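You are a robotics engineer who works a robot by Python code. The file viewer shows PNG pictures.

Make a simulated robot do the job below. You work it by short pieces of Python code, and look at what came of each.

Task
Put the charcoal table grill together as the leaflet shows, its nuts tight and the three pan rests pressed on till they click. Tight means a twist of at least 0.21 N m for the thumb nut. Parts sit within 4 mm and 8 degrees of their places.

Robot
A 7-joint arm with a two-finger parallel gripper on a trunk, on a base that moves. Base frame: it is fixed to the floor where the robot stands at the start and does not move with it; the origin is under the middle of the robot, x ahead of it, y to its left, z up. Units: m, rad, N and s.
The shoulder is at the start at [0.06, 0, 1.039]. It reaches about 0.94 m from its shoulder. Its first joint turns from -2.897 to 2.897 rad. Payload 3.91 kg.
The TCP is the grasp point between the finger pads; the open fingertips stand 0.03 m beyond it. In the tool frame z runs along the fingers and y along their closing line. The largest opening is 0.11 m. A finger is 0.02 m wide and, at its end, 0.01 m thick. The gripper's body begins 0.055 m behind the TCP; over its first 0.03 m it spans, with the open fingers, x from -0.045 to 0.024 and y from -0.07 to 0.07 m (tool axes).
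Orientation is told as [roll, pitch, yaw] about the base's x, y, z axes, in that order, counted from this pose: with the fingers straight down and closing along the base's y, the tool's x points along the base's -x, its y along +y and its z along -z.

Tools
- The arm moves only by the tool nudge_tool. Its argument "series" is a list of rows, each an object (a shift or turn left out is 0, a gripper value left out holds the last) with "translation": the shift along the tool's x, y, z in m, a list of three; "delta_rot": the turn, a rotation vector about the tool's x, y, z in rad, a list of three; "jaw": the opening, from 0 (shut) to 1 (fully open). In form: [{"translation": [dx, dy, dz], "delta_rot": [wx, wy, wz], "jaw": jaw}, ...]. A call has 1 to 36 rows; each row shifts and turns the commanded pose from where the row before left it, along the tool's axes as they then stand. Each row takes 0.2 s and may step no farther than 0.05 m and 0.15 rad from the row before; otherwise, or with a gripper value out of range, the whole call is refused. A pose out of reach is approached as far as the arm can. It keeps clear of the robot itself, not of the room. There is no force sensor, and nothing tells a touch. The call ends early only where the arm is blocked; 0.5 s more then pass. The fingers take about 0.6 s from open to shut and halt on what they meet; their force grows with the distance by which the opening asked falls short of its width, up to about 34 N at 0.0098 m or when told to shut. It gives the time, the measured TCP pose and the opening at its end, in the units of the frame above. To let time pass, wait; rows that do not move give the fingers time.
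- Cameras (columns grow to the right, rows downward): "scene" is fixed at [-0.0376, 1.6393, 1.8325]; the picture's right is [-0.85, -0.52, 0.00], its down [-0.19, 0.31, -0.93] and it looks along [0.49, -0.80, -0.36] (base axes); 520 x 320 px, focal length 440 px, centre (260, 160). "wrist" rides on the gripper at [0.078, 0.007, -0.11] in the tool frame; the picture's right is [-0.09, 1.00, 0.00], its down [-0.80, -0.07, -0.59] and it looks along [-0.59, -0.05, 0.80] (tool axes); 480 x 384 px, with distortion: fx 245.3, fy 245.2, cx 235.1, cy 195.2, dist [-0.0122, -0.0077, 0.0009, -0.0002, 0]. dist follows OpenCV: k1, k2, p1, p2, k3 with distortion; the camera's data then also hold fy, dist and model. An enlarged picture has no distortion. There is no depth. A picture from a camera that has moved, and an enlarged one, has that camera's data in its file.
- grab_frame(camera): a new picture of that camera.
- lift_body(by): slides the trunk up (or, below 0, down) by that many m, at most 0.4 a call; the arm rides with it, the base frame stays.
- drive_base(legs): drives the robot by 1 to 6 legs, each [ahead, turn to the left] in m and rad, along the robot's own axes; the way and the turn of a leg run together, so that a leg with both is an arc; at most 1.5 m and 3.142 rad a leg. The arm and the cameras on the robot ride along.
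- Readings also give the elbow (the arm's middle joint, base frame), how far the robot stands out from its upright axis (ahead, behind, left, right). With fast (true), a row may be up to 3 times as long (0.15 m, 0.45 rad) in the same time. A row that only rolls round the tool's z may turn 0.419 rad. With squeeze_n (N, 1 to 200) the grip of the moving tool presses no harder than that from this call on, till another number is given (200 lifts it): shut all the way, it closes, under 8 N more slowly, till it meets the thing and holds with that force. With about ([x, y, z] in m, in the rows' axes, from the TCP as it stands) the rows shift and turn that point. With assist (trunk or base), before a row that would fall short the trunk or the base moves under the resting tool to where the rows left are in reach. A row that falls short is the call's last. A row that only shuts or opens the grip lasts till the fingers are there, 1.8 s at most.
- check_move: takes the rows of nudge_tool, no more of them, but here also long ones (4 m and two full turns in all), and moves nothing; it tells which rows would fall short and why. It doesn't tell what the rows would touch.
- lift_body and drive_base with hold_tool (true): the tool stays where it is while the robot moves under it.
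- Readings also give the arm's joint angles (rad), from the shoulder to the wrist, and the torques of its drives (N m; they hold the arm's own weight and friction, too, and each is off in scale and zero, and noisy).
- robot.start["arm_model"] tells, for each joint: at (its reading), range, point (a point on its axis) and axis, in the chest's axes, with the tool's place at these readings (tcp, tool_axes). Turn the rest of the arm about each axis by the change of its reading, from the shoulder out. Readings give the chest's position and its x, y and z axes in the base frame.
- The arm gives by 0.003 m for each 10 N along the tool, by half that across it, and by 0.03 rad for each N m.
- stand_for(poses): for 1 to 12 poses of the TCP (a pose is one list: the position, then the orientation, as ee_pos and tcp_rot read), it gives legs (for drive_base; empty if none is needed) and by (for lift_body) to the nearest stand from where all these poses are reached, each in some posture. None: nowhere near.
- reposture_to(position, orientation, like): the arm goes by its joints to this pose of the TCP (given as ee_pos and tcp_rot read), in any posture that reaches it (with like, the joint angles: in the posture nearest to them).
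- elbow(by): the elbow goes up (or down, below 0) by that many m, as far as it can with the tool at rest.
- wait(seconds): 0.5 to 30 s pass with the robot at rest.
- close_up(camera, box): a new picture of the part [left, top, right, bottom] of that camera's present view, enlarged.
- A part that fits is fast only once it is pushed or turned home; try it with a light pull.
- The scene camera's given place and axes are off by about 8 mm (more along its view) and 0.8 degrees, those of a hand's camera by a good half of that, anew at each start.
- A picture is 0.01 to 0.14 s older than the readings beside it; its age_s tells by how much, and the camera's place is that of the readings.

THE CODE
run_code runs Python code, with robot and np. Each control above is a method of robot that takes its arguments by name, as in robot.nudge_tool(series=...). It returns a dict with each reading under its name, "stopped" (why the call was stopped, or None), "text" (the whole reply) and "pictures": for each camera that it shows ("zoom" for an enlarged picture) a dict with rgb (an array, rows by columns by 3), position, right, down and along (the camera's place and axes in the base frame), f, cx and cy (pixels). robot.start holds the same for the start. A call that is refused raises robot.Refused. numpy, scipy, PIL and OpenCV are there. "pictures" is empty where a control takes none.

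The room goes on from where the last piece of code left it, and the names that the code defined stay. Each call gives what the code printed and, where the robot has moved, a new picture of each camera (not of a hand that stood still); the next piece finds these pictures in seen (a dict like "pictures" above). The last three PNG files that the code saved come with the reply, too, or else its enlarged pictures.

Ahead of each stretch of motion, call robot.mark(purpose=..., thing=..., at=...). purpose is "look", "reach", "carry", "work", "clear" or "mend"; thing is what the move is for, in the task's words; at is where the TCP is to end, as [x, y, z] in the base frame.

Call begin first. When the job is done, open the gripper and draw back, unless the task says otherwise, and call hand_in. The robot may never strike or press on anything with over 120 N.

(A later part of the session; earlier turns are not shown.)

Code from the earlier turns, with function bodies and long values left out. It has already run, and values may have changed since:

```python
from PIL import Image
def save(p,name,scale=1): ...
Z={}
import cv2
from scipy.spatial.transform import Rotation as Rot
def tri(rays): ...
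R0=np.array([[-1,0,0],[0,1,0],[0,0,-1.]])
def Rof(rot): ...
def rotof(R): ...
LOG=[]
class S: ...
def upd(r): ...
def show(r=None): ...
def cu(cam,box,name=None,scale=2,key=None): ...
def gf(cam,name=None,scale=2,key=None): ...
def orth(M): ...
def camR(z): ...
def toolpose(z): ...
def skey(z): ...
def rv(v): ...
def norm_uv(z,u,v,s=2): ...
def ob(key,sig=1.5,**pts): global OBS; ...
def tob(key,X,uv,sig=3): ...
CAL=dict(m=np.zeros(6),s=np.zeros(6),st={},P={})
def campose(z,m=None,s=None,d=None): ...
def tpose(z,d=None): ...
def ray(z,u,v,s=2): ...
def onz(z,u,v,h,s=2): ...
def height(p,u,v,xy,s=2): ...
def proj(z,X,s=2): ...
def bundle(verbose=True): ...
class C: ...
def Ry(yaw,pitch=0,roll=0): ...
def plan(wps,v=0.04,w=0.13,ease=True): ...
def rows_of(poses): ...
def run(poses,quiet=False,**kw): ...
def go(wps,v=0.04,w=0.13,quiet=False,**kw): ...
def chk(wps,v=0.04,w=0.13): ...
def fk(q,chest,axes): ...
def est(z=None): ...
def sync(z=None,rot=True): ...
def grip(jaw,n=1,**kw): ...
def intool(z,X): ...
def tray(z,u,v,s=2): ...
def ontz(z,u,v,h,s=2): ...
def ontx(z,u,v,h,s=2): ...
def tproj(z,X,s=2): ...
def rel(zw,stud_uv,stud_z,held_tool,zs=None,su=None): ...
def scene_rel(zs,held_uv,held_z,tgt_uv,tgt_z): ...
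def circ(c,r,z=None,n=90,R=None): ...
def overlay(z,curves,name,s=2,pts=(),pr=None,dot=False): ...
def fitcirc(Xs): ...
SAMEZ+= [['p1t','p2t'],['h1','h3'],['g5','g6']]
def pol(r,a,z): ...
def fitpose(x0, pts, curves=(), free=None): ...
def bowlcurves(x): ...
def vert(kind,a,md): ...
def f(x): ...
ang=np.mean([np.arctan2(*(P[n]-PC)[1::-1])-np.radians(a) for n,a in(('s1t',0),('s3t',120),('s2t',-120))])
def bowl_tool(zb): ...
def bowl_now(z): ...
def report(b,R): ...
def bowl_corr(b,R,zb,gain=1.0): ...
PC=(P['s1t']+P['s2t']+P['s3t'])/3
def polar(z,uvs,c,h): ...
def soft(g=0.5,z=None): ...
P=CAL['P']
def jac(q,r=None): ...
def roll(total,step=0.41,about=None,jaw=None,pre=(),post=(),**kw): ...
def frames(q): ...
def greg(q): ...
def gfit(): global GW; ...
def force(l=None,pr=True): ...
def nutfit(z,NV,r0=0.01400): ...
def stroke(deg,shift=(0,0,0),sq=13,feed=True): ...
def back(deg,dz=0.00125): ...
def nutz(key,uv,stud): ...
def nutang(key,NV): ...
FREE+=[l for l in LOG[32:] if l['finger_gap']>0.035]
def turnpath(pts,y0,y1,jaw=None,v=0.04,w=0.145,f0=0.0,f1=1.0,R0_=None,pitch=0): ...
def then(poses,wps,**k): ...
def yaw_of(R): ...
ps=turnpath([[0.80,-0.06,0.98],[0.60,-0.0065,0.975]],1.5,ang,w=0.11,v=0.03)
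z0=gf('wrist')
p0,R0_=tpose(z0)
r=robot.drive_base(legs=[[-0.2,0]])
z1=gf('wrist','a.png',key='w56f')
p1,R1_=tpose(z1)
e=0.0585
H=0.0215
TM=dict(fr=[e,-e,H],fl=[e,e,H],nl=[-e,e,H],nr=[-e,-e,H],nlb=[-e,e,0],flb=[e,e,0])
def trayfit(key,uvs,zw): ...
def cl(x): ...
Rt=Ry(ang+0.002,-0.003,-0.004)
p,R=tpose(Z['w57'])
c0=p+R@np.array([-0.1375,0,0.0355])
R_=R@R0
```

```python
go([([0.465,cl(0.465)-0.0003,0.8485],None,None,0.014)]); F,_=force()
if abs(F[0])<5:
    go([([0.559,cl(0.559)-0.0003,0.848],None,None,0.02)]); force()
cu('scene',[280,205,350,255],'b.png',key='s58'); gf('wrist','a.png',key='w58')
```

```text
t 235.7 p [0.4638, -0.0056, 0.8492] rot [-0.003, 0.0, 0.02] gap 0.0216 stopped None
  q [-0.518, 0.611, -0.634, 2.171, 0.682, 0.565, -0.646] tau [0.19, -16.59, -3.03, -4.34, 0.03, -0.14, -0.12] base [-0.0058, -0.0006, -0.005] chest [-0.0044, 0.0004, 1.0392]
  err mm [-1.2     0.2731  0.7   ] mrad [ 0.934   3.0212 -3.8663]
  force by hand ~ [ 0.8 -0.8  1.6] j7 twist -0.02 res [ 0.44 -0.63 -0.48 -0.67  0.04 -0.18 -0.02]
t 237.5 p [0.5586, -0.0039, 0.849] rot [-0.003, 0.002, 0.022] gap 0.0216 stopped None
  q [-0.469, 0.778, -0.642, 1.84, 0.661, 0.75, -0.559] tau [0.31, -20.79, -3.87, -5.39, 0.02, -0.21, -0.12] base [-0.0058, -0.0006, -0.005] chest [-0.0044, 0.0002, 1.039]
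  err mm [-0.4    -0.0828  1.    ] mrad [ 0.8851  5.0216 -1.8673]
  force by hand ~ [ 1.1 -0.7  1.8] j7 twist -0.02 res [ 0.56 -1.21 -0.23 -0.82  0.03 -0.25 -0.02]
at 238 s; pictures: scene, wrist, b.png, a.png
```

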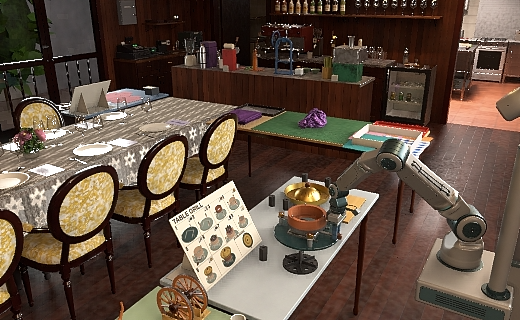

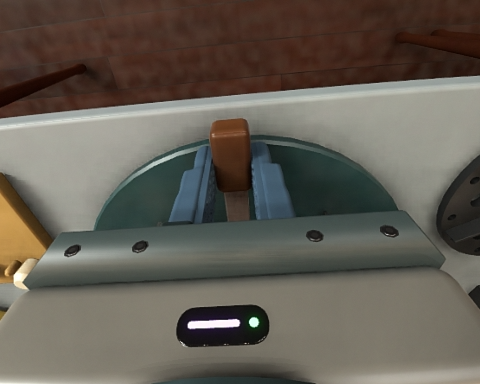

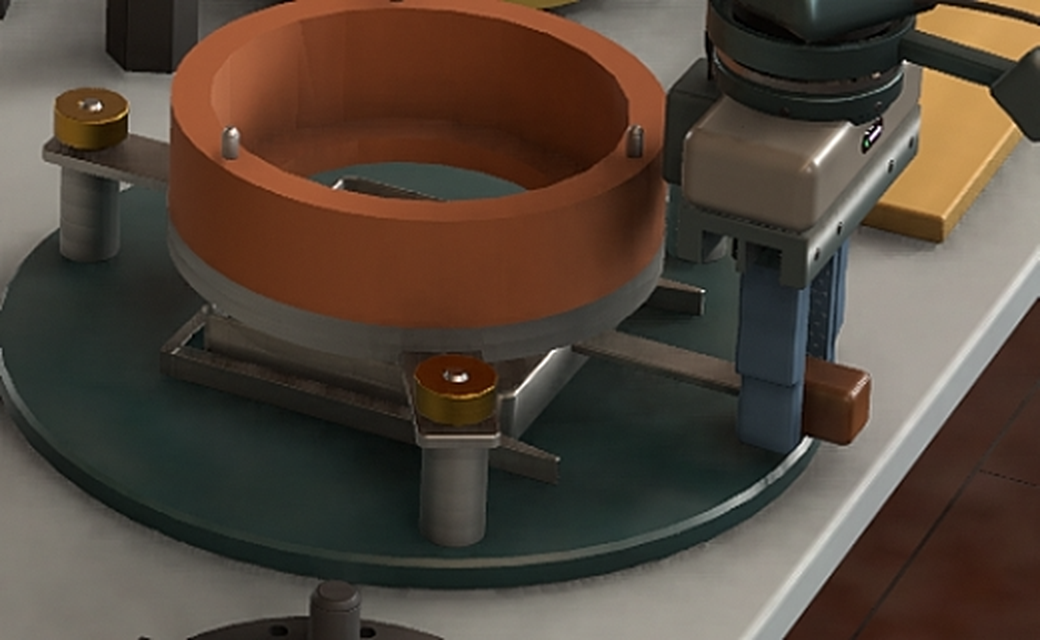

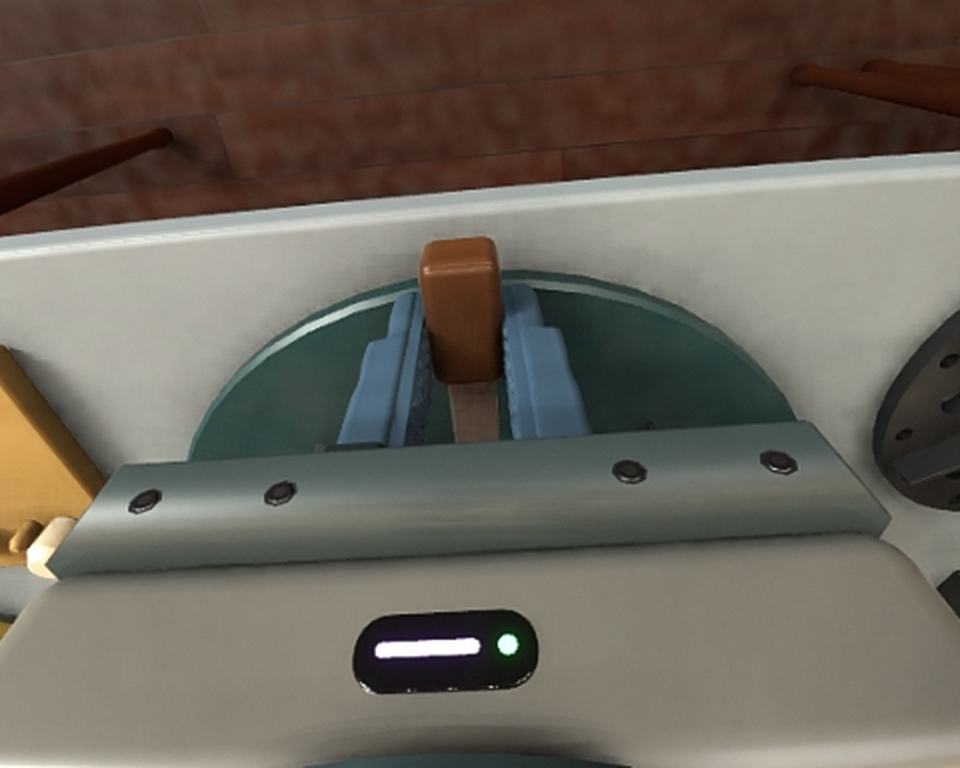

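```python
go([([0.5635,cl(0.5635)-0.0003,0.8445],None,None,0.003)]); force()
cu('scene',[282,225,302,242],'b.png',key='s59'); cu('scene',[280,205,350,255],'a.png',key='s59a')
z=Z['s59']; u=np.array([np.cos(ang),np.sin(ang),0]); v=np.array([-np.sin(ang),np.cos(ang),0]); c=np.r_[PC[:2],0.8093]
sq=lambda h:np.array([c+u*a*.06+v*b*.06+[0,0,h] for a,b in((1,1),(1,-1),(-1,-1),(-1,1),(1,1))])
overlay(Z['s59a'],[sq(0),sq(.0205)],'c.png')
```

```text
t 238.4 p [0.5635, -0.0045, 0.8455] rot [0.001, -0.011, 0.021] gap 0.0216 stopped None
  q [-0.461, 0.785, -0.634, 1.829, 0.67, 0.742, -0.564] tau [-0.98, -19.09, -4.27, -4.33, -0.14, -0.16, 0.13] base [-0.0059, -0.0006, -0.005] chest [-0.0042, 0.0003, 1.0393]
  err mm [ 0.     -0.7812  1.    ] mrad [ 5.1781 -7.8858 -2.8328]
  force by hand ~ [ 0.1  0.4 -0.7] j7 twist 0.23 res [-0.73  0.65 -0.64  0.25 -0.13 -0.2   0.23]
at 238 s; pictures: scene, wrist, b.png, a.png, c.png
```

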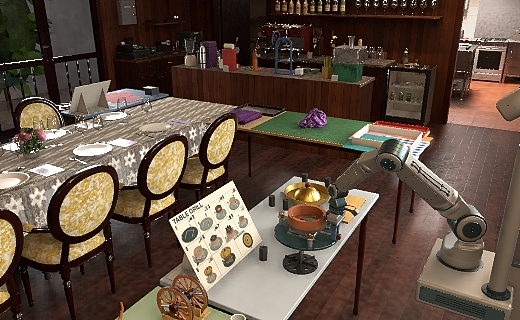

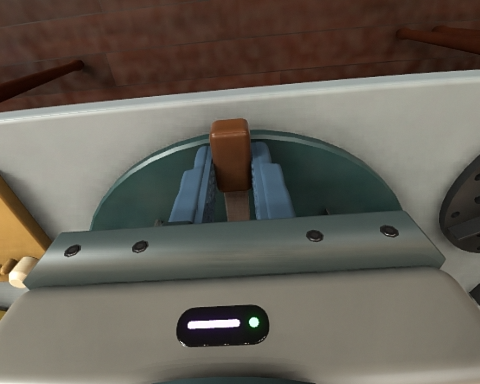

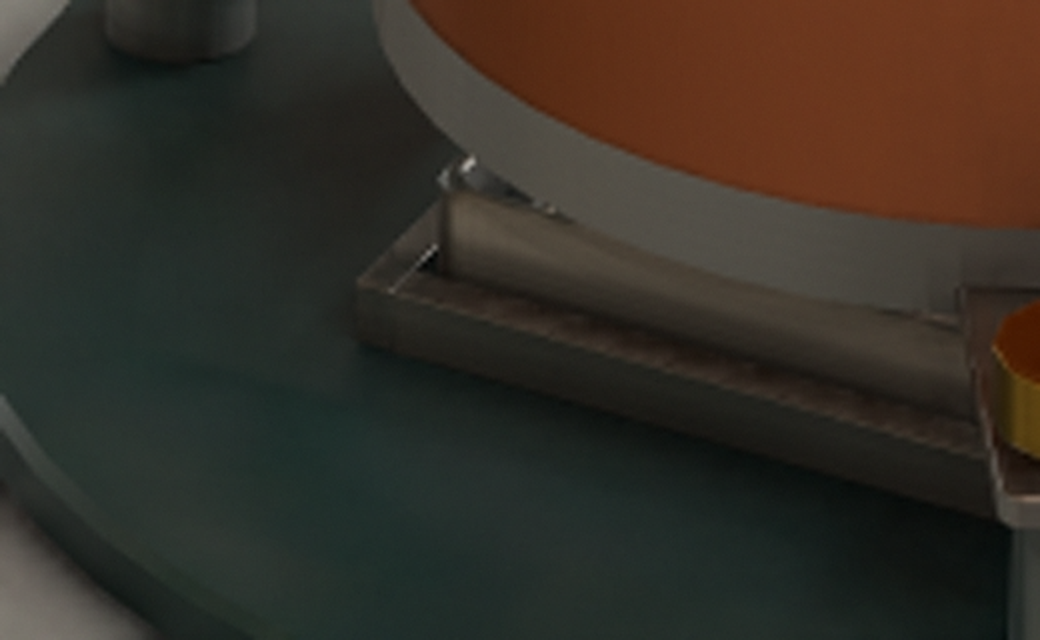

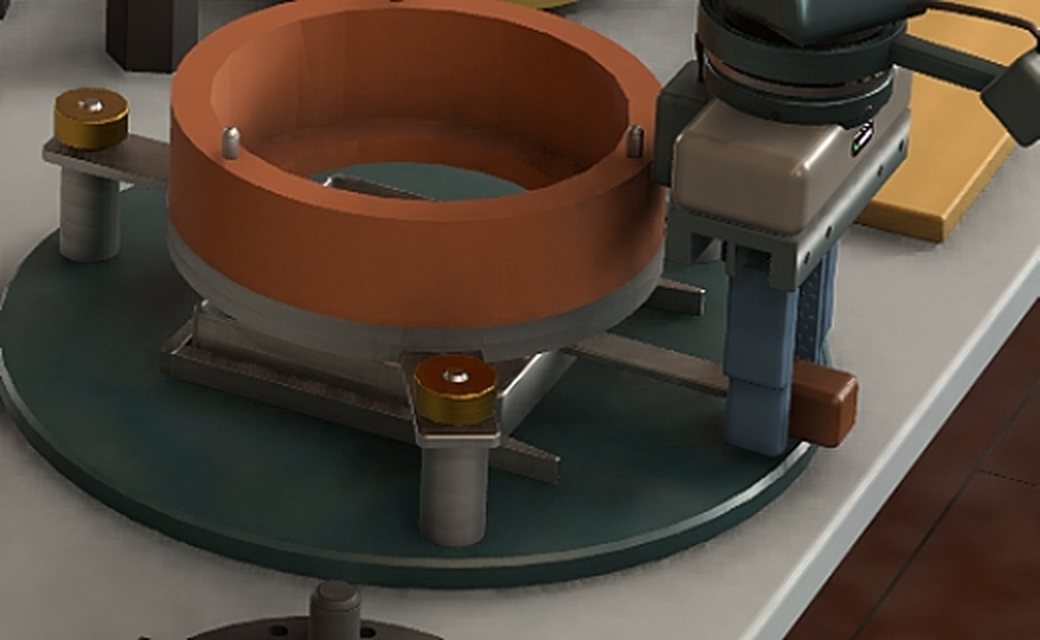

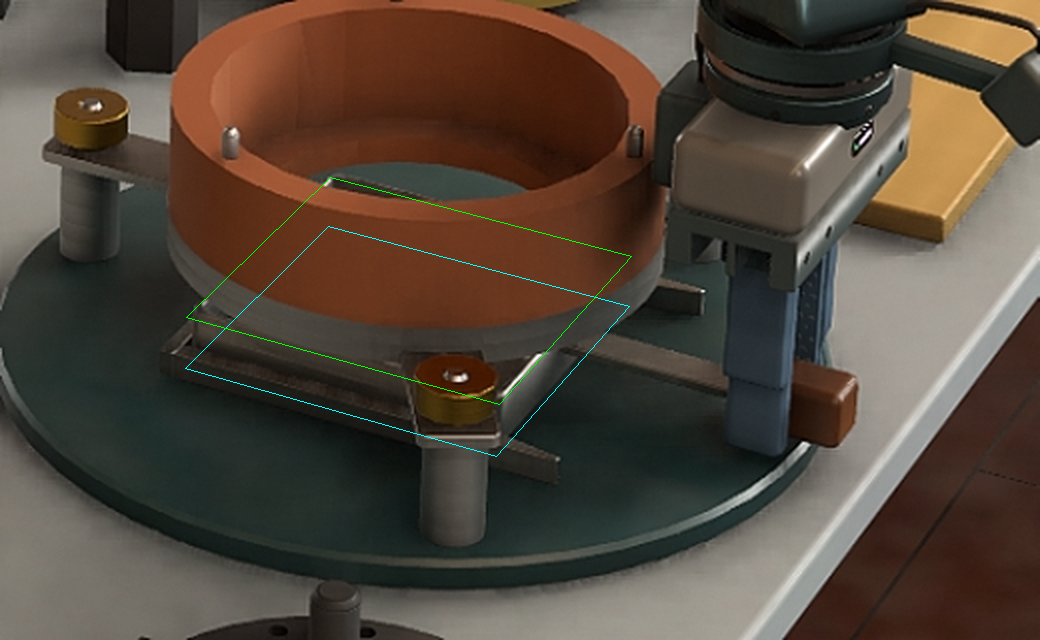

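```python
robot.mark(purpose='clear',thing='ash tray',at=[0.555,-0.004,0.90])
grip(0.36)
def leaf(box,name,sc=2):
    z=cu('scene',box); 
    # rectify onto the leaflet's plane using the page corners seen in s_all
    src=[ray(Z['s_all'],*uv)[1] for uv in [(119,263),(360,116),(470,343),(262,528)]]; o=campose(z)[0]
    srcp=np.array([proj(z,o+d,1) for d in src],np.float32)
    W_,H_=4200,2970; M=cv2.getPerspectiveTransform(srcp,np.float32([[0,0],[W_,0],[W_,H_],[0,H_]]))
    c=cv2.perspectiveTransform(np.float32([[[260,160]]]),M)[0,0]
    Tm=np.array([[1,0,500-c[0]],[0,1,450-c[1]],[0,0,1]])
    Image.fromarray(cv2.warpPerspective(z['rgb'],Tm@M,(1000,900),flags=cv2.INTER_CUBIC)).save(name)
leaf([207,230,227,250],'a.png'); leaf([220,222,240,242],'b.png'); leaf([233,212,253,232],'c.png')
```

```text
t 238.9 p [0.5619, -0.004, 0.8447] rot [-0.005, -0.004, 0.02] gap 0.0395 stopped None
  q [-0.464, 0.791, -0.635, 1.824, 0.663, 0.747, -0.557] tau [-0.58, -19.49, -3.95, -4.86, -0.15, 0.18, -0.07] base [-0.0058, -0.0006, -0.005] chest [-0.0039, 0.0002, 1.0392]
at 239 s; pictures: scene, wrist, a.png, b.png, c.png
```

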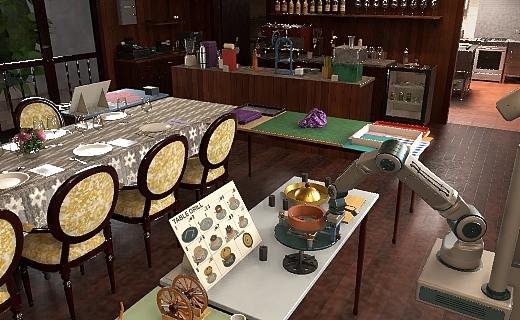

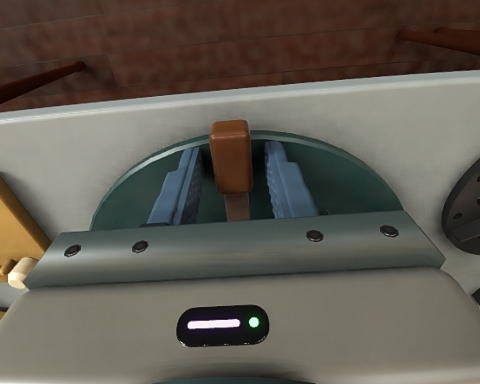

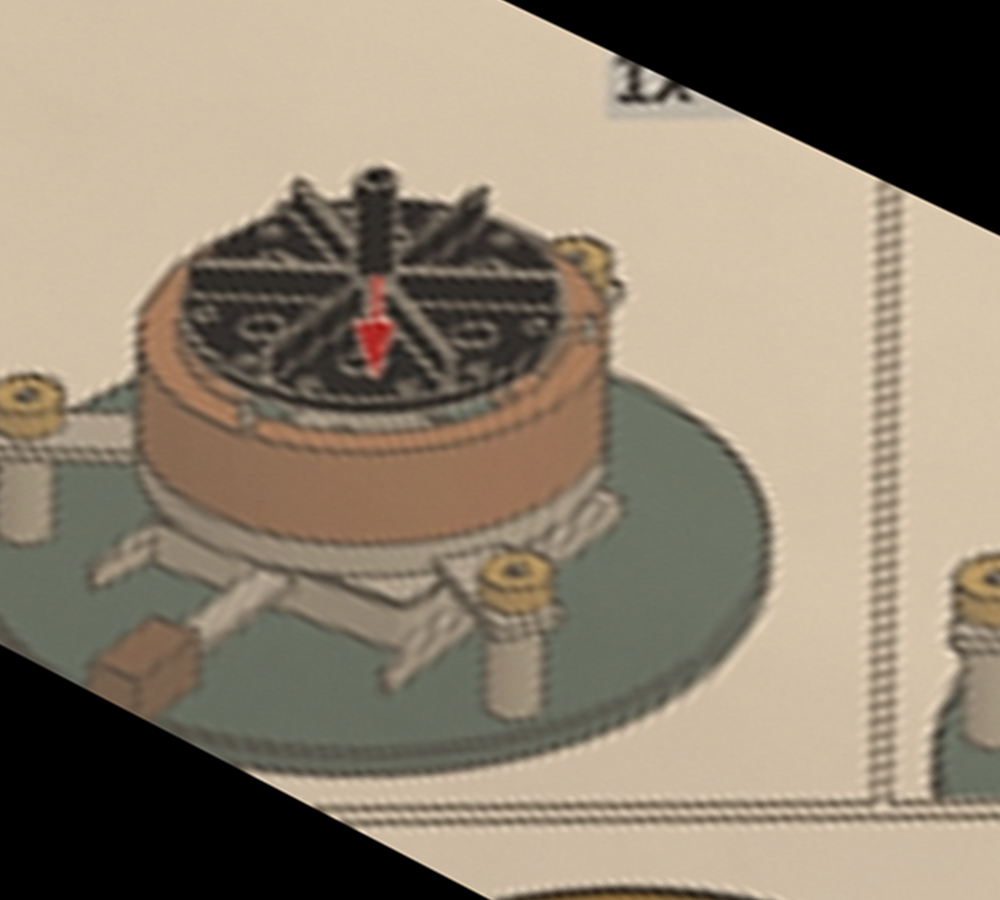

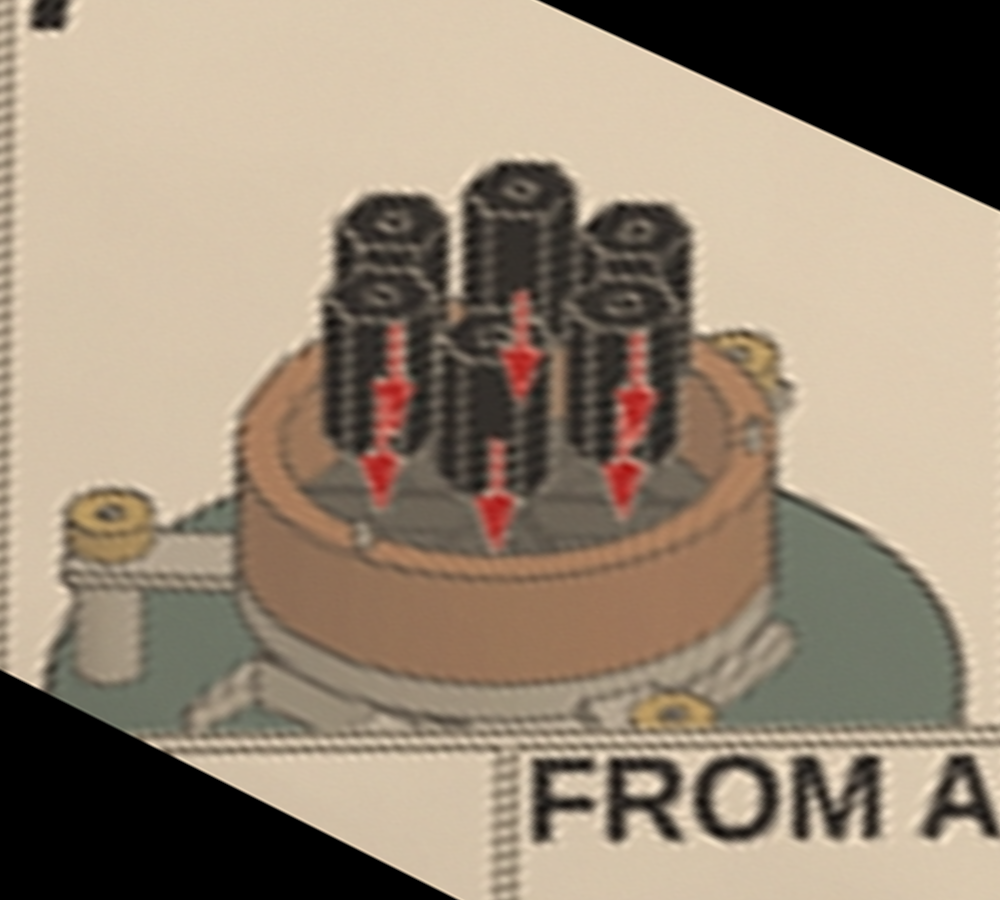

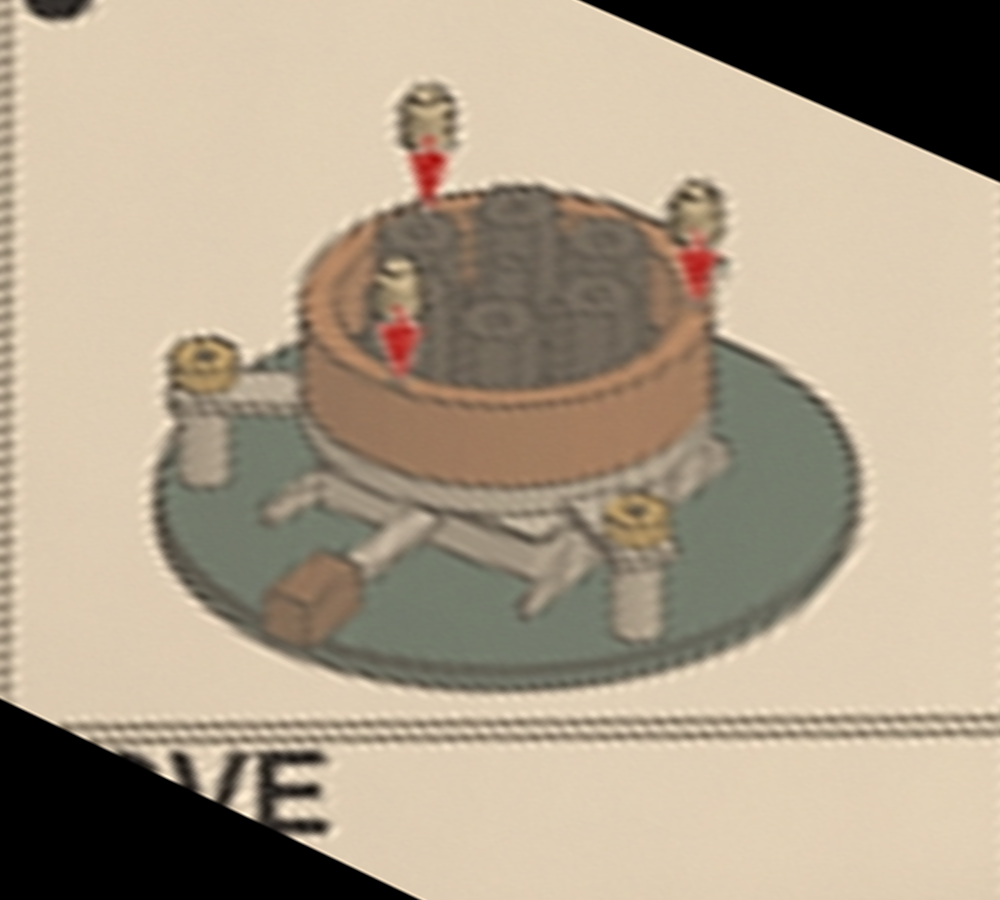

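```python
z=Z['w7p']; g=P['gt']; print(g)
print('big holes',polar(z,[(287,204),(352,351),(518,341),(654,178)],g,.805))
print('rib tips',polar(z,[(254,51),(230,357),(432,462),(691,330),(816,9)],g,.817))
for uv in [(254,51),(230,357),(432,462),(691,330),(816,9)]: print(proj(Z['s_grate'],onz(z,*uv,.817)))
print('edge',polar(z,[(186,230),(370,452),(720,262),(786,50)],g,.805))
print('post r',polar(z,[(537,248),(611,228)],g,.857))
print('rib z',tri([ray(z,230,357),ray(Z['s_grate'],252,180)]),tri([ray(z,432,462),ray(Z['s_grate'],257,358)]),tri([ray(z,691,330),ray(Z['s_grate'],542,457)]))
cu('scene',[312,172,346,194],'a.png',key='sb123'); cu('scene',[262,191,294,214],'b.png',key='sb45'); cu('scene',[255,243,275,263],'c.png',key='sb6')
```

```text
[0.6147 0.237  0.8602]
big holes [(np.float64(45.4), np.float64(268.9)), (np.float64(45.6), np.float64(329.5)), (np.float64(46.4), np.float64(29.5)), (np.float64(46.7), np.float64(88.8))]
rib tips [(np.float64(69.5), np.float64(238.7)), (np.float64(68.8), np.float64(299.2)), (np.float64(69.7), np.float64(0.3)), (np.float64(71.5), np.float64(59.0)), (np.float64(71.1), np.float64(118.0))]
[786.1857 199.7938]
[510.7145 111.8621]
[248.3998 191.7829]
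[250.2909 367.4413]
[536.3648 468.0242]
edge [(np.float64(71.1), np.float64(272.6)), (np.float64(72.2), np.float64(349.5)), (np.float64(74.9), np.float64(71.8)), (np.float64(72.5), np.float64(109.8))]
post r [(np.float64(6.7), np.float64(277.4)), (np.float64(7.8), np.float64(103.6))]
rib z (array([0.6848, 0.1914, 0.7817]), [0.022434092425711528, 0.022434092425711632]) (array([0.6866, 0.248 , 0.7871]), [0.011916653890079166, 0.011916653890079188]) (array([0.6173, 0.284 , 0.819 ]), [0.03141667451487154, 0.031416674514871415])
at 239 s; pictures: a.png, b.png, c.png
```

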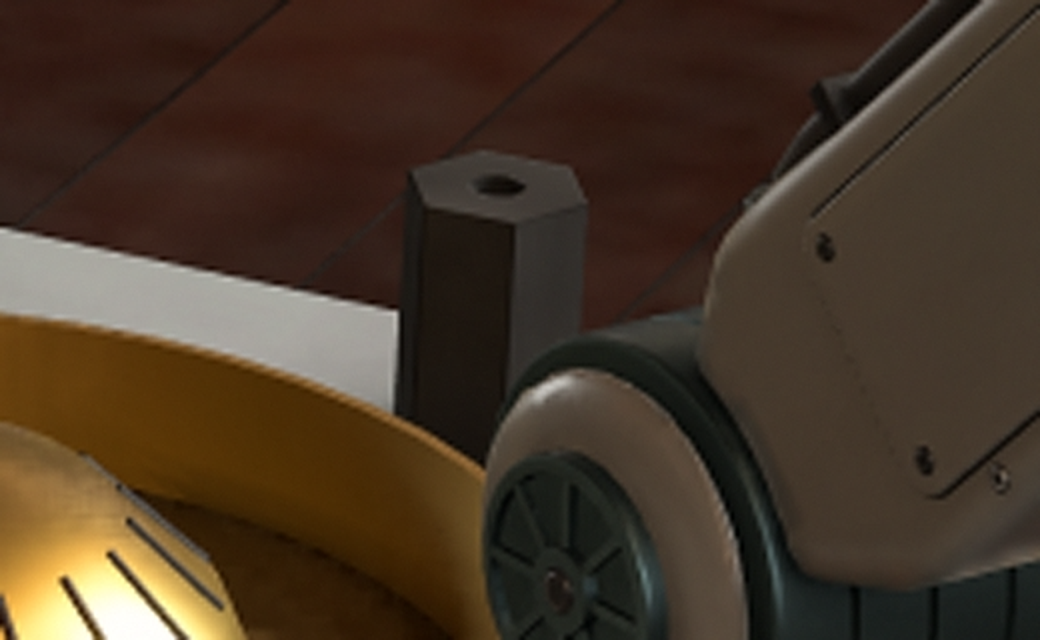

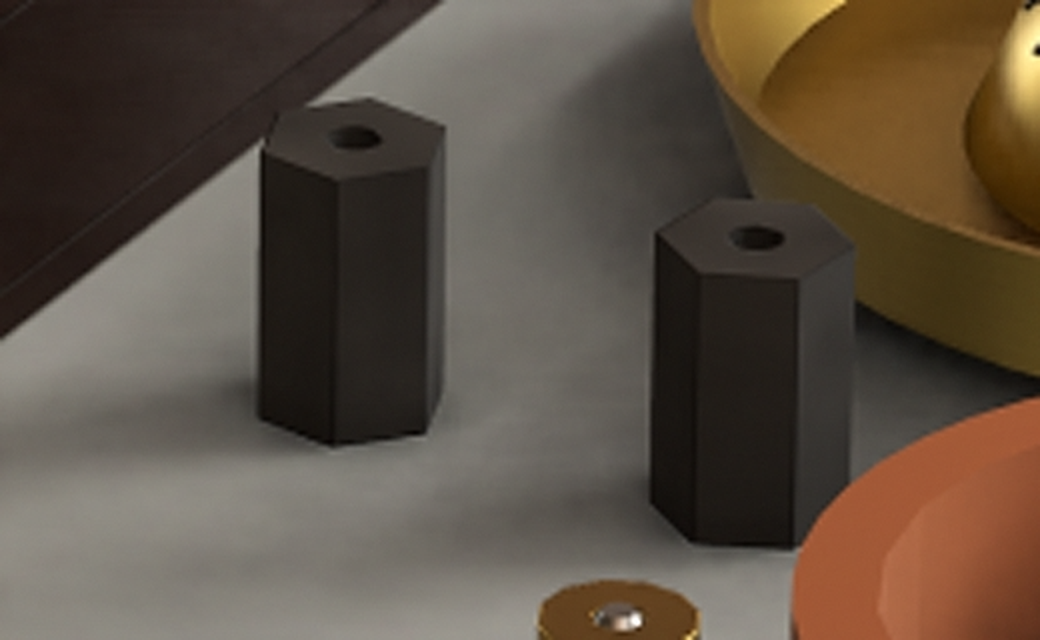

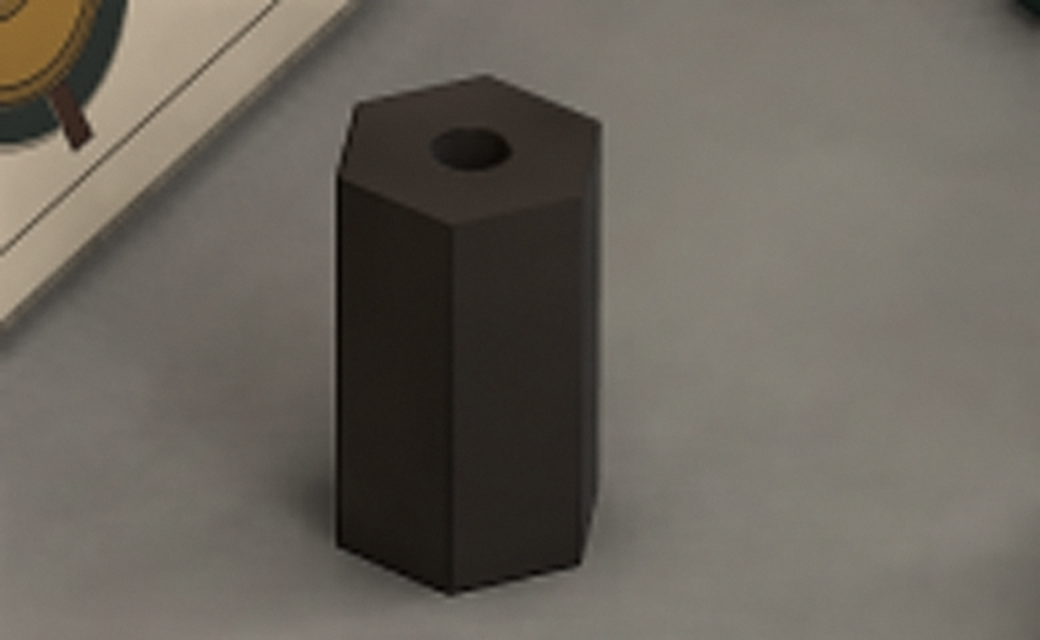

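```python
soft(0.5)
robot.mark(purpose='reach',thing='grate',at=[g[0],g[1],0.865])
ps=turnpath([C.p+[-0.008,0,0.035],[0.555,0.03,0.915],[0.575,0.17,0.925],[g[0],g[1],0.905]],yaw_of(C.R),0.0,v=0.04)
run(then(ps,[([g[0],g[1],0.865],None,None,0.015)]))
cu('wrist',[120,45,350,229],'a.png',key='w60'); est(Z['w60']); print(proj(Z['w60'],g))
```

```text
t 242.6 p [0.6159, 0.2381, 0.8645] rot [-0.002, 0.007, -0.003] gap 0.0395 stopped None
  q [-0.784, 0.963, -0.651, 1.382, 0.627, 1.011, 0.007] tau [0.01, -23.15, -4.09, -5.65, 0.02, -0.02, -0.17] base [-0.0058, -0.0006, -0.005] chest [-0.0039, 0.0003, 1.0391]
  err mm [ 1.2067  1.0838 -0.5   ] mrad [-1.9895  7.003  -2.993 ]
cmd [0.6147 0.237  0.865 ] ee [0.6159 0.2381 0.8645] cam [0.6154 0.237  0.8651] fk [0.617  0.2384 0.8653]
   rot cmd [0. 0. 0.] ee [-0.002, 0.007, -0.003] cam [-0.0005  0.0055 -0.0045] fk [-0.002   0.0038 -0.0043]
[467.4636 560.8076]
at 243 s; pictures: scene, wrist, a.png
```

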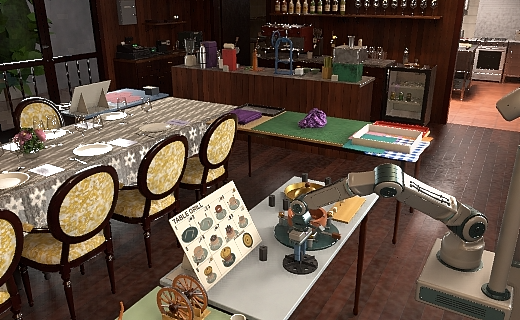

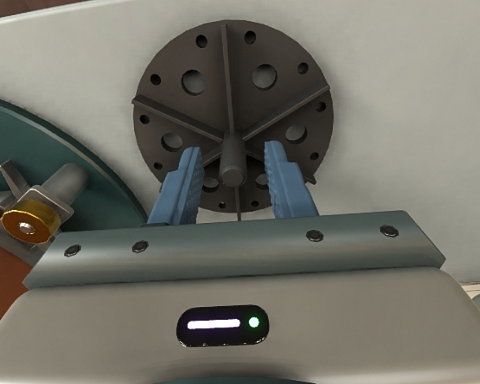

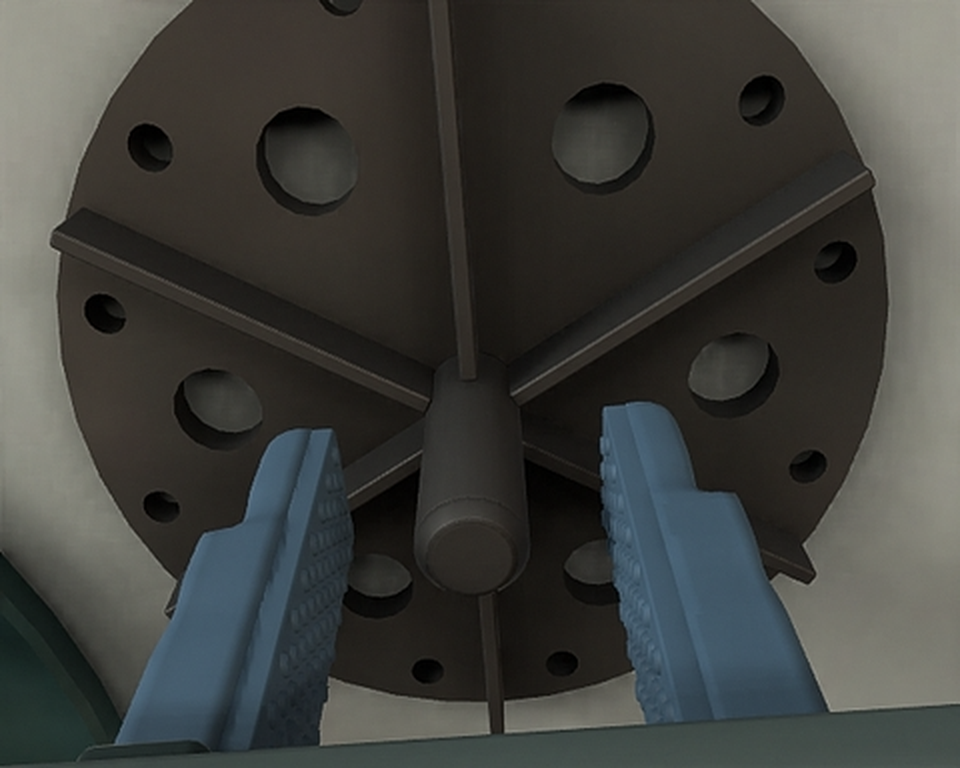

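```python
HU=[(307,161),(603,138),(734,374),(219,409)]
grip(0.0,squeeze_n=200)
robot.mark(purpose='carry',thing='grate',at=[*PC[:2],0.926])
ps=turnpath([C.p+[0,0.003,0.07],C.p+[0.005,-0.01,0.125],[0.68,0.06,0.997],[PC[0]-0.001,PC[1]-0.0005,0.992],[PC[0]-0.001,PC[1]-0.0005,0.982]],0.0,np.radians(2.2),v=0.035)
run(ps)
cu('wrist',[120,45,350,229],'a.png',key='w61'); est(Z['w61']); cu('wrist',[90,0,380,232],'b.png',key='w61w'); cu('scene',[282,185,332,230],'c.png',key='s61')
```

```text
t 243.2 p [0.6159, 0.238, 0.8647] rot [-0.002, 0.007, -0.003] gap 0.0154 stopped None
  q [-0.782, 0.963, -0.649, 1.382, 0.627, 1.011, 0.005] tau [-0.28, -22.94, -4.25, -6.36, 0.05, -0.04, -0.1] base [-0.0058, -0.0006, -0.005] chest [-0.0039, 0.0003, 1.0391]
t 247.1 p [0.7009, -0.0018, 0.9808] rot [0.003, 0.006, 0.032] gap 0.0154 stopped None
  q [-0.339, 0.922, -0.71, 1.094, 0.567, 1.316, -0.337] tau [-0.34, -29.94, -5.86, -9.15, -0.09, 0.1, -0.11] base [-0.0058, -0.0006, -0.005] chest [-0.004, 0.0003, 1.0393]
  err mm [ 1.4    -0.8776 -1.2   ] mrad [ 2.787   6.1019 -6.4062]
cmd [ 0.6995 -0.0009  0.982 ] ee [ 0.7009 -0.0018  0.9808] cam [ 0.6996 -0.0021  0.9811] fk [ 0.701  -0.0013  0.9806]
   rot cmd [0.     0.     0.0384] ee [0.003, 0.006, 0.032] cam [0.0022 0.0075 0.0325] fk [0.0017 0.0084 0.032 ]
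at 247 s; pictures: scene, wrist, a.png, b.png, c.png
```

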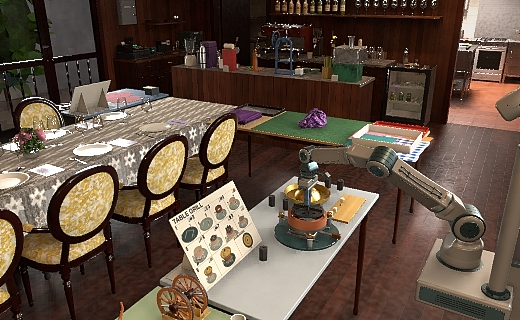

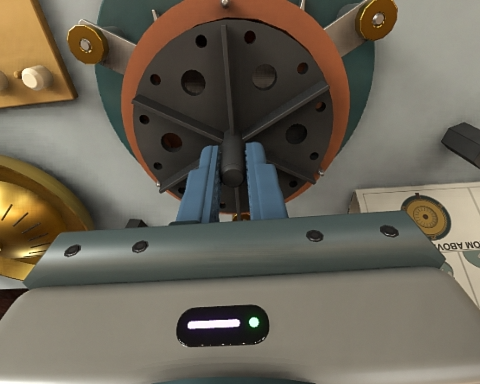

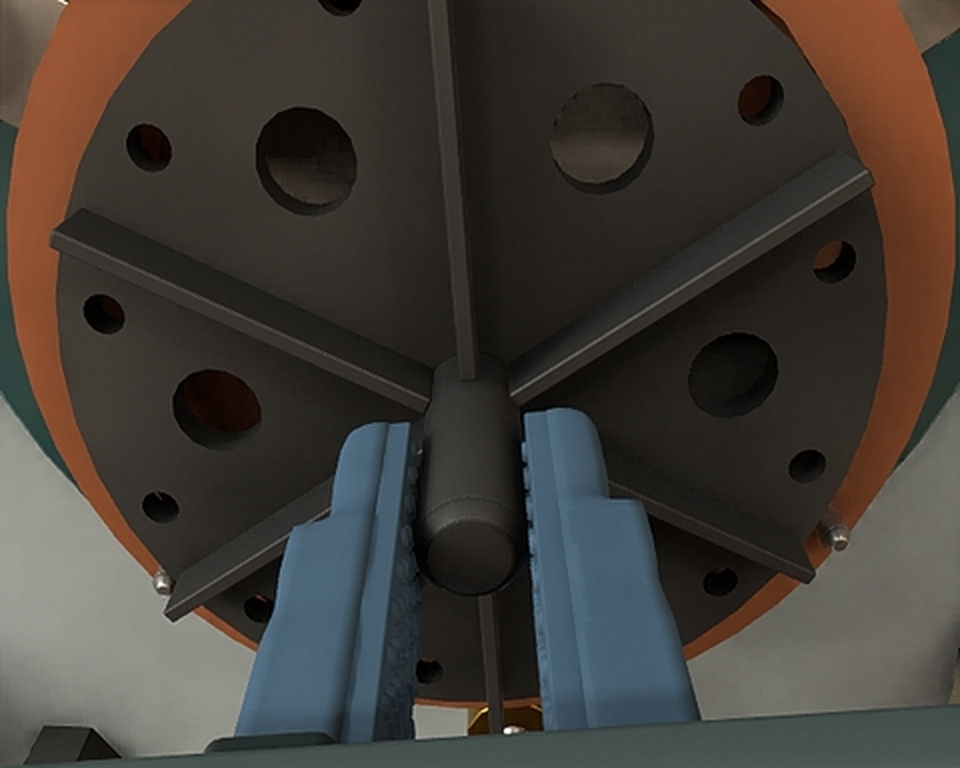

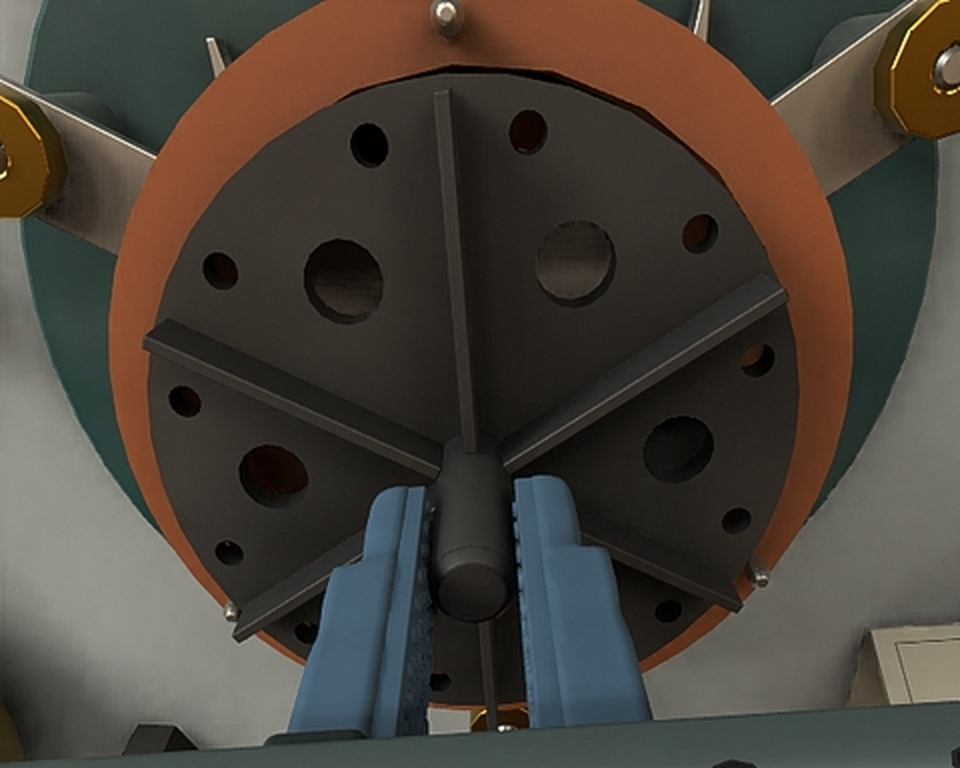

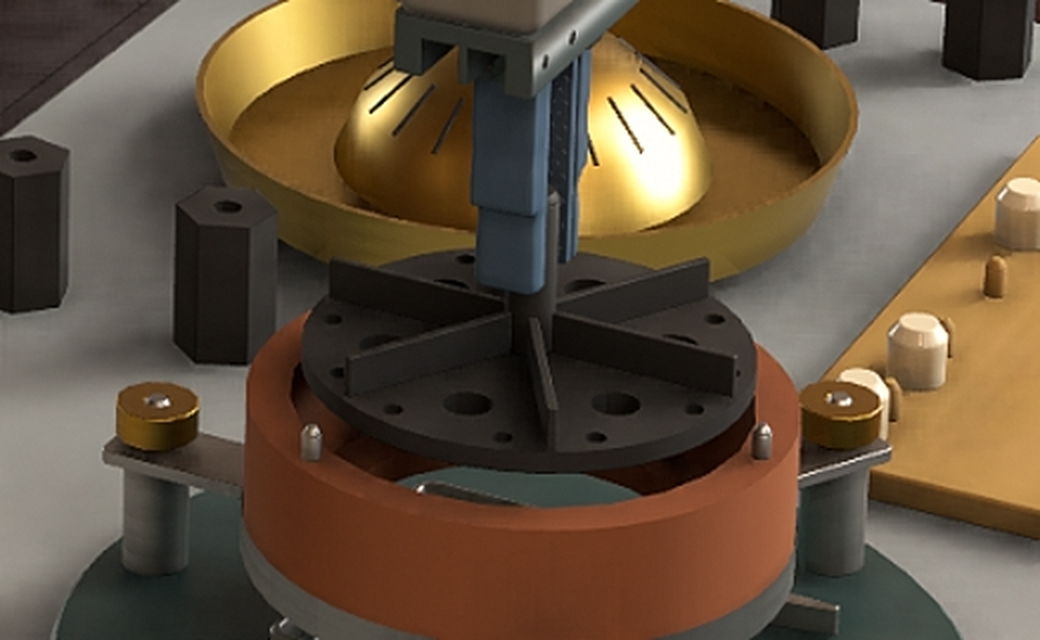

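```python
ob('w61w',sig=2,q3=(445,13),q2=(230,612),q1=(761,578))
ob('w61',sig=2,q2=(162,583),q1=(841,541))
ob('s18',sig=2,q1=(350,234),q3=(718,233),q2=(502,92)); ob('s61',sig=2,q1=(311,427),q3=(763,427))
ob('w20l',sig=3,q2=(168,361)); ob('w60',sig=3,gt=(471,557))
SAMEZ+=[['q1','q2','q3']]
bundle(False); P=CAL['P']; print({k:P[k] for k in('q1','q2','q3','s1t','s2t','s3t')})
BC=(P['q1']+P['q2']+P['q3'])/3; bang=np.mean([np.arctan2(*(P[n]-BC)[1::-1])%(2*np.pi)-np.radians(a) for n,a in(('q1',60),('q3',180),('q2',300))]); print(BC,np.degrees(bang),[np.linalg.norm(P[n]-BC) for n in('q1','q2','q3')])
p,R=tpose(Z['w61'])
GH=[(210,(307,161)),(150,(603,138)),(90,(733,374)),(270,(217,409))]
x=fitpose(np.r_[p[:2],p[2]-.06,0,0,0.02],[(Z['w61'],pol(.046,a,0),uv,2) for a,uv in GH]+[(Z['w61'],np.array([0,0,.0552]),(471,557),3)]+[(Z['s61'],pol(.046,a,0),uv,2) for a,uv in((90,(466,403)),(150,(615,404)))])
print('move',(BC-x[:3])*1000, 'in tool',R.T@(x[:3]-p))
```

```text
cost 47.2 n 230
mount [-0.0037  0.     -0.0006  0.0012  0.0052  0.0006] [0.0003 0.0002 0.0004 0.0014 0.001  0.0009]
scene [0.0037 0.0027 0.0089 0.0082 0.0071 0.0039] [0.0027 0.0032 0.0037 0.0015 0.0013 0.0016]
{'q1': array([0.7388, 0.0715, 0.9148]), 'q2': array([ 0.7417, -0.0694,  0.9148]), 'q3': array([ 0.6191, -0.0021,  0.9148]), 's1t': array([0.8298, 0.0025, 0.8705]), 's2t': array([ 0.6374, -0.1144,  0.8706]), 's3t': array([0.6327, 0.1108, 0.8705])}
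[0.6999 0.     0.9148] 1.3450952711334736 [np.float64(0.0813847556458757), np.float64(0.08102051008250198), np.float64(0.0807704327993161)]
pose [ 0.6995 -0.0016  0.9221] rpy deg [ 0.1211 -0.0074  0.9441] sd [0.0002 0.0002 0.0005 0.0067 0.0097 0.0043] 
 res [-0.1 -0.2 -0.2  0.1 -0.1  0.3  0.3 -0.1  0.2 -0.1  0.4  0.1 -0.1 -0.3]
move [ 0.4115  1.5993 -7.3066] in tool [0.0014 0.0001 0.0594]
at 247 s; pictures: none, as the robot has not moved
```

```python
q=C.p+[0.0004,0.0016,0]; Q=rv([0,0,np.radians(0.4)])@C.R
go([(q+[0,0,-0.008],Q,None,0.005),(q+[0,0,-0.022],None,None,0.005)]); F,_=force()
if F[2]>-3:
    go([(q+[0,0,-0.05],None,None,0.012),(q+[0,0,-0.0562],None,None,0.003)]); force()
cu('wrist',[90,0,380,232],'b.png',key='w62'); cu('scene',[282,190,332,230],'c.png',key='s62')
```

```text
t 248.7 p [0.7, -0.0002, 0.9576] rot [0.001, 0.008, 0.041] gap 0.0154 stopped None
  q [-0.342, 0.937, -0.695, 1.129, 0.572, 1.267, -0.353] tau [-0.24, -29.56, -5.75, -9.36, -0.12, 0.17, -0.06] base [-0.0058, -0.0006, -0.005] chest [-0.004, 0.0004, 1.0393]
  err mm [ 0.1    -0.8776 -2.4   ] mrad [ 0.6537  8.0357 -4.3825]
  force by hand ~ [ 0.1 -0.   9.1] j7 twist 0.04 res [ 0.01 -5.13 -1.72 -3.02 -0.11  0.13  0.04]
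t 250.4 p [0.7006, -0.0002, 0.9266] rot [-0.001, 0.004, 0.039] gap 0.0154 stopped None
  q [-0.339, 0.967, -0.674, 1.162, 0.583, 1.203, -0.363] tau [-0.06, -26.7, -5.48, -7.11, -0.31, -0.03, -0.03] base [-0.0058, -0.0006, -0.005] chest [-0.0044, 0.0004, 1.0394]
  err mm [ 0.7    -0.8776  0.8   ] mrad [-1.1678  3.9543 -6.3766]
  force by hand ~ [-0.2 -0.6  3.8] j7 twist 0.07 res [ 0.19 -2.07 -1.4  -0.91 -0.3  -0.07  0.07]
at 250 s; pictures: scene, wrist, b.png, c.png
```

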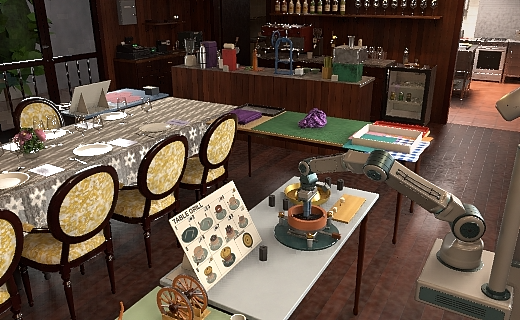

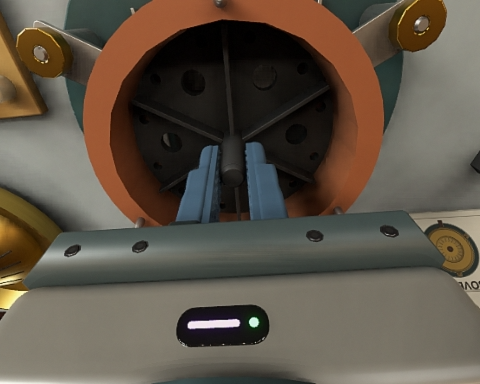

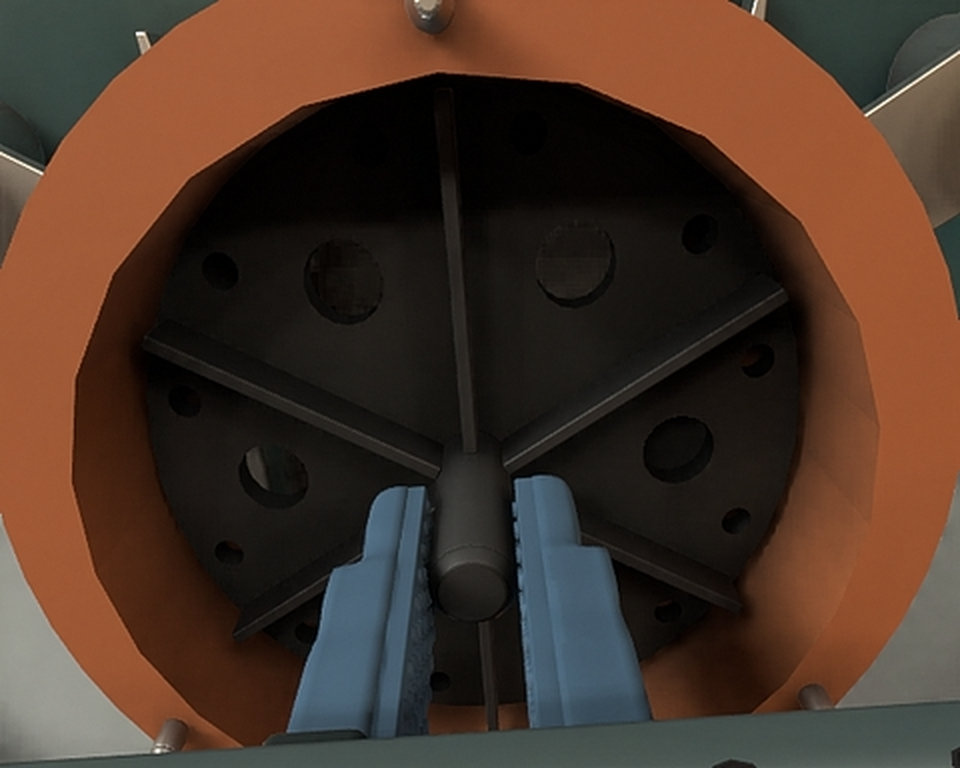

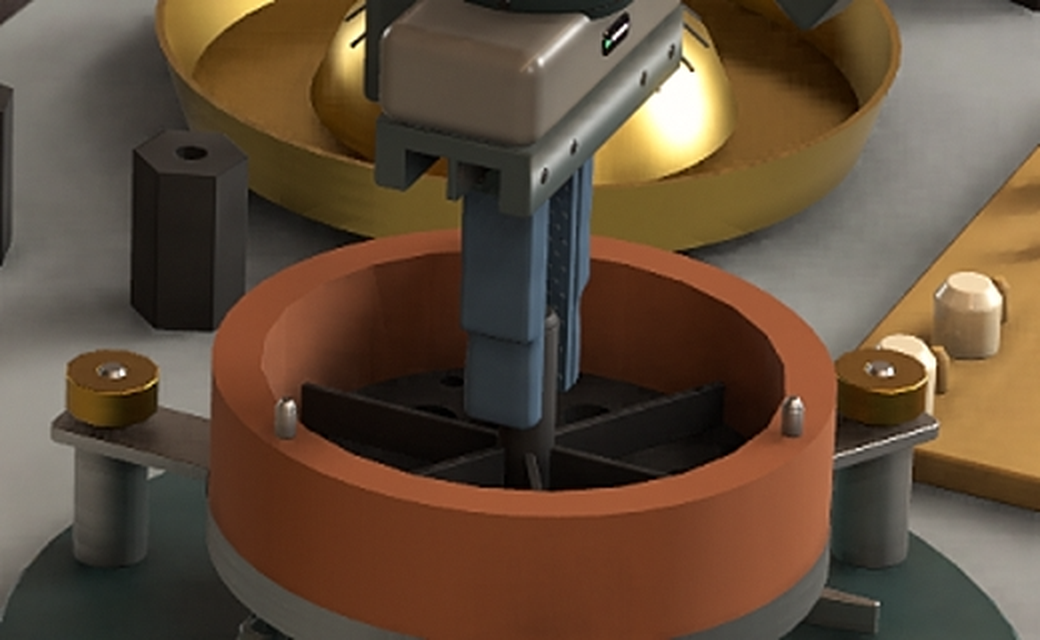

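```python
robot.mark(purpose='clear',thing='grate',at=[0.70,0,1.0])
grip(0.36); FREE.append(LOG[-1])
cu('wrist',[90,0,380,232],key='w63')
go([(C.p+[0,0,0.075],None,0.5,0.03)]); FREE.append(LOG[-1])
cu('wrist',[110,0,360,200],'a.png',key='w64'); cu('scene',[298,170,318,188],'b.png',key='sb1'); cu('scene',[322,173,346,193],'c.png',key='sb23')
print('green table',[onz(robot.start['pictures']['scene']|{'cam':'scene'},u,v,0.75,1).round(2) for u,v in ((415,160),(250,130),(432,141))])
```

```text
t 251.7 p [0.6994, -0.0006, 0.9243] rot [0.001, 0.007, 0.039] gap 0.0398 stopped None
  q [-0.339, 0.97, -0.672, 1.162, 0.583, 1.199, -0.365] tau [0.0, -23.86, -3.7, -6.54, -0.05, 0.15, -0.11] base [-0.0058, -0.0006, -0.005] chest [-0.0045, -0.0006, 1.0393]
t 253.1 p [0.7014, -0.0015, 0.9995] rot [0.0, 0.005, 0.04] gap 0.0549 stopped None
  q [-0.325, 0.897, -0.684, 1.063, 0.531, 1.347, -0.321] tau [-0.58, -23.96, -3.66, -6.8, -0.07, 0.12, -0.1] base [-0.0058, -0.0006, -0.005] chest [-0.0046, -0.0006, 1.0393]
  err mm [ 1.5    -2.1776 -1.3   ] mrad [-0.2134  4.9955 -5.3785]
green table [array([ 0.52, -1.37,  0.75]), array([ 1.89, -1.4 ,  0.75]), array([ 0.5 , -1.88,  0.75])]
at 253 s; pictures: scene, wrist, a.png, b.png, c.png
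```

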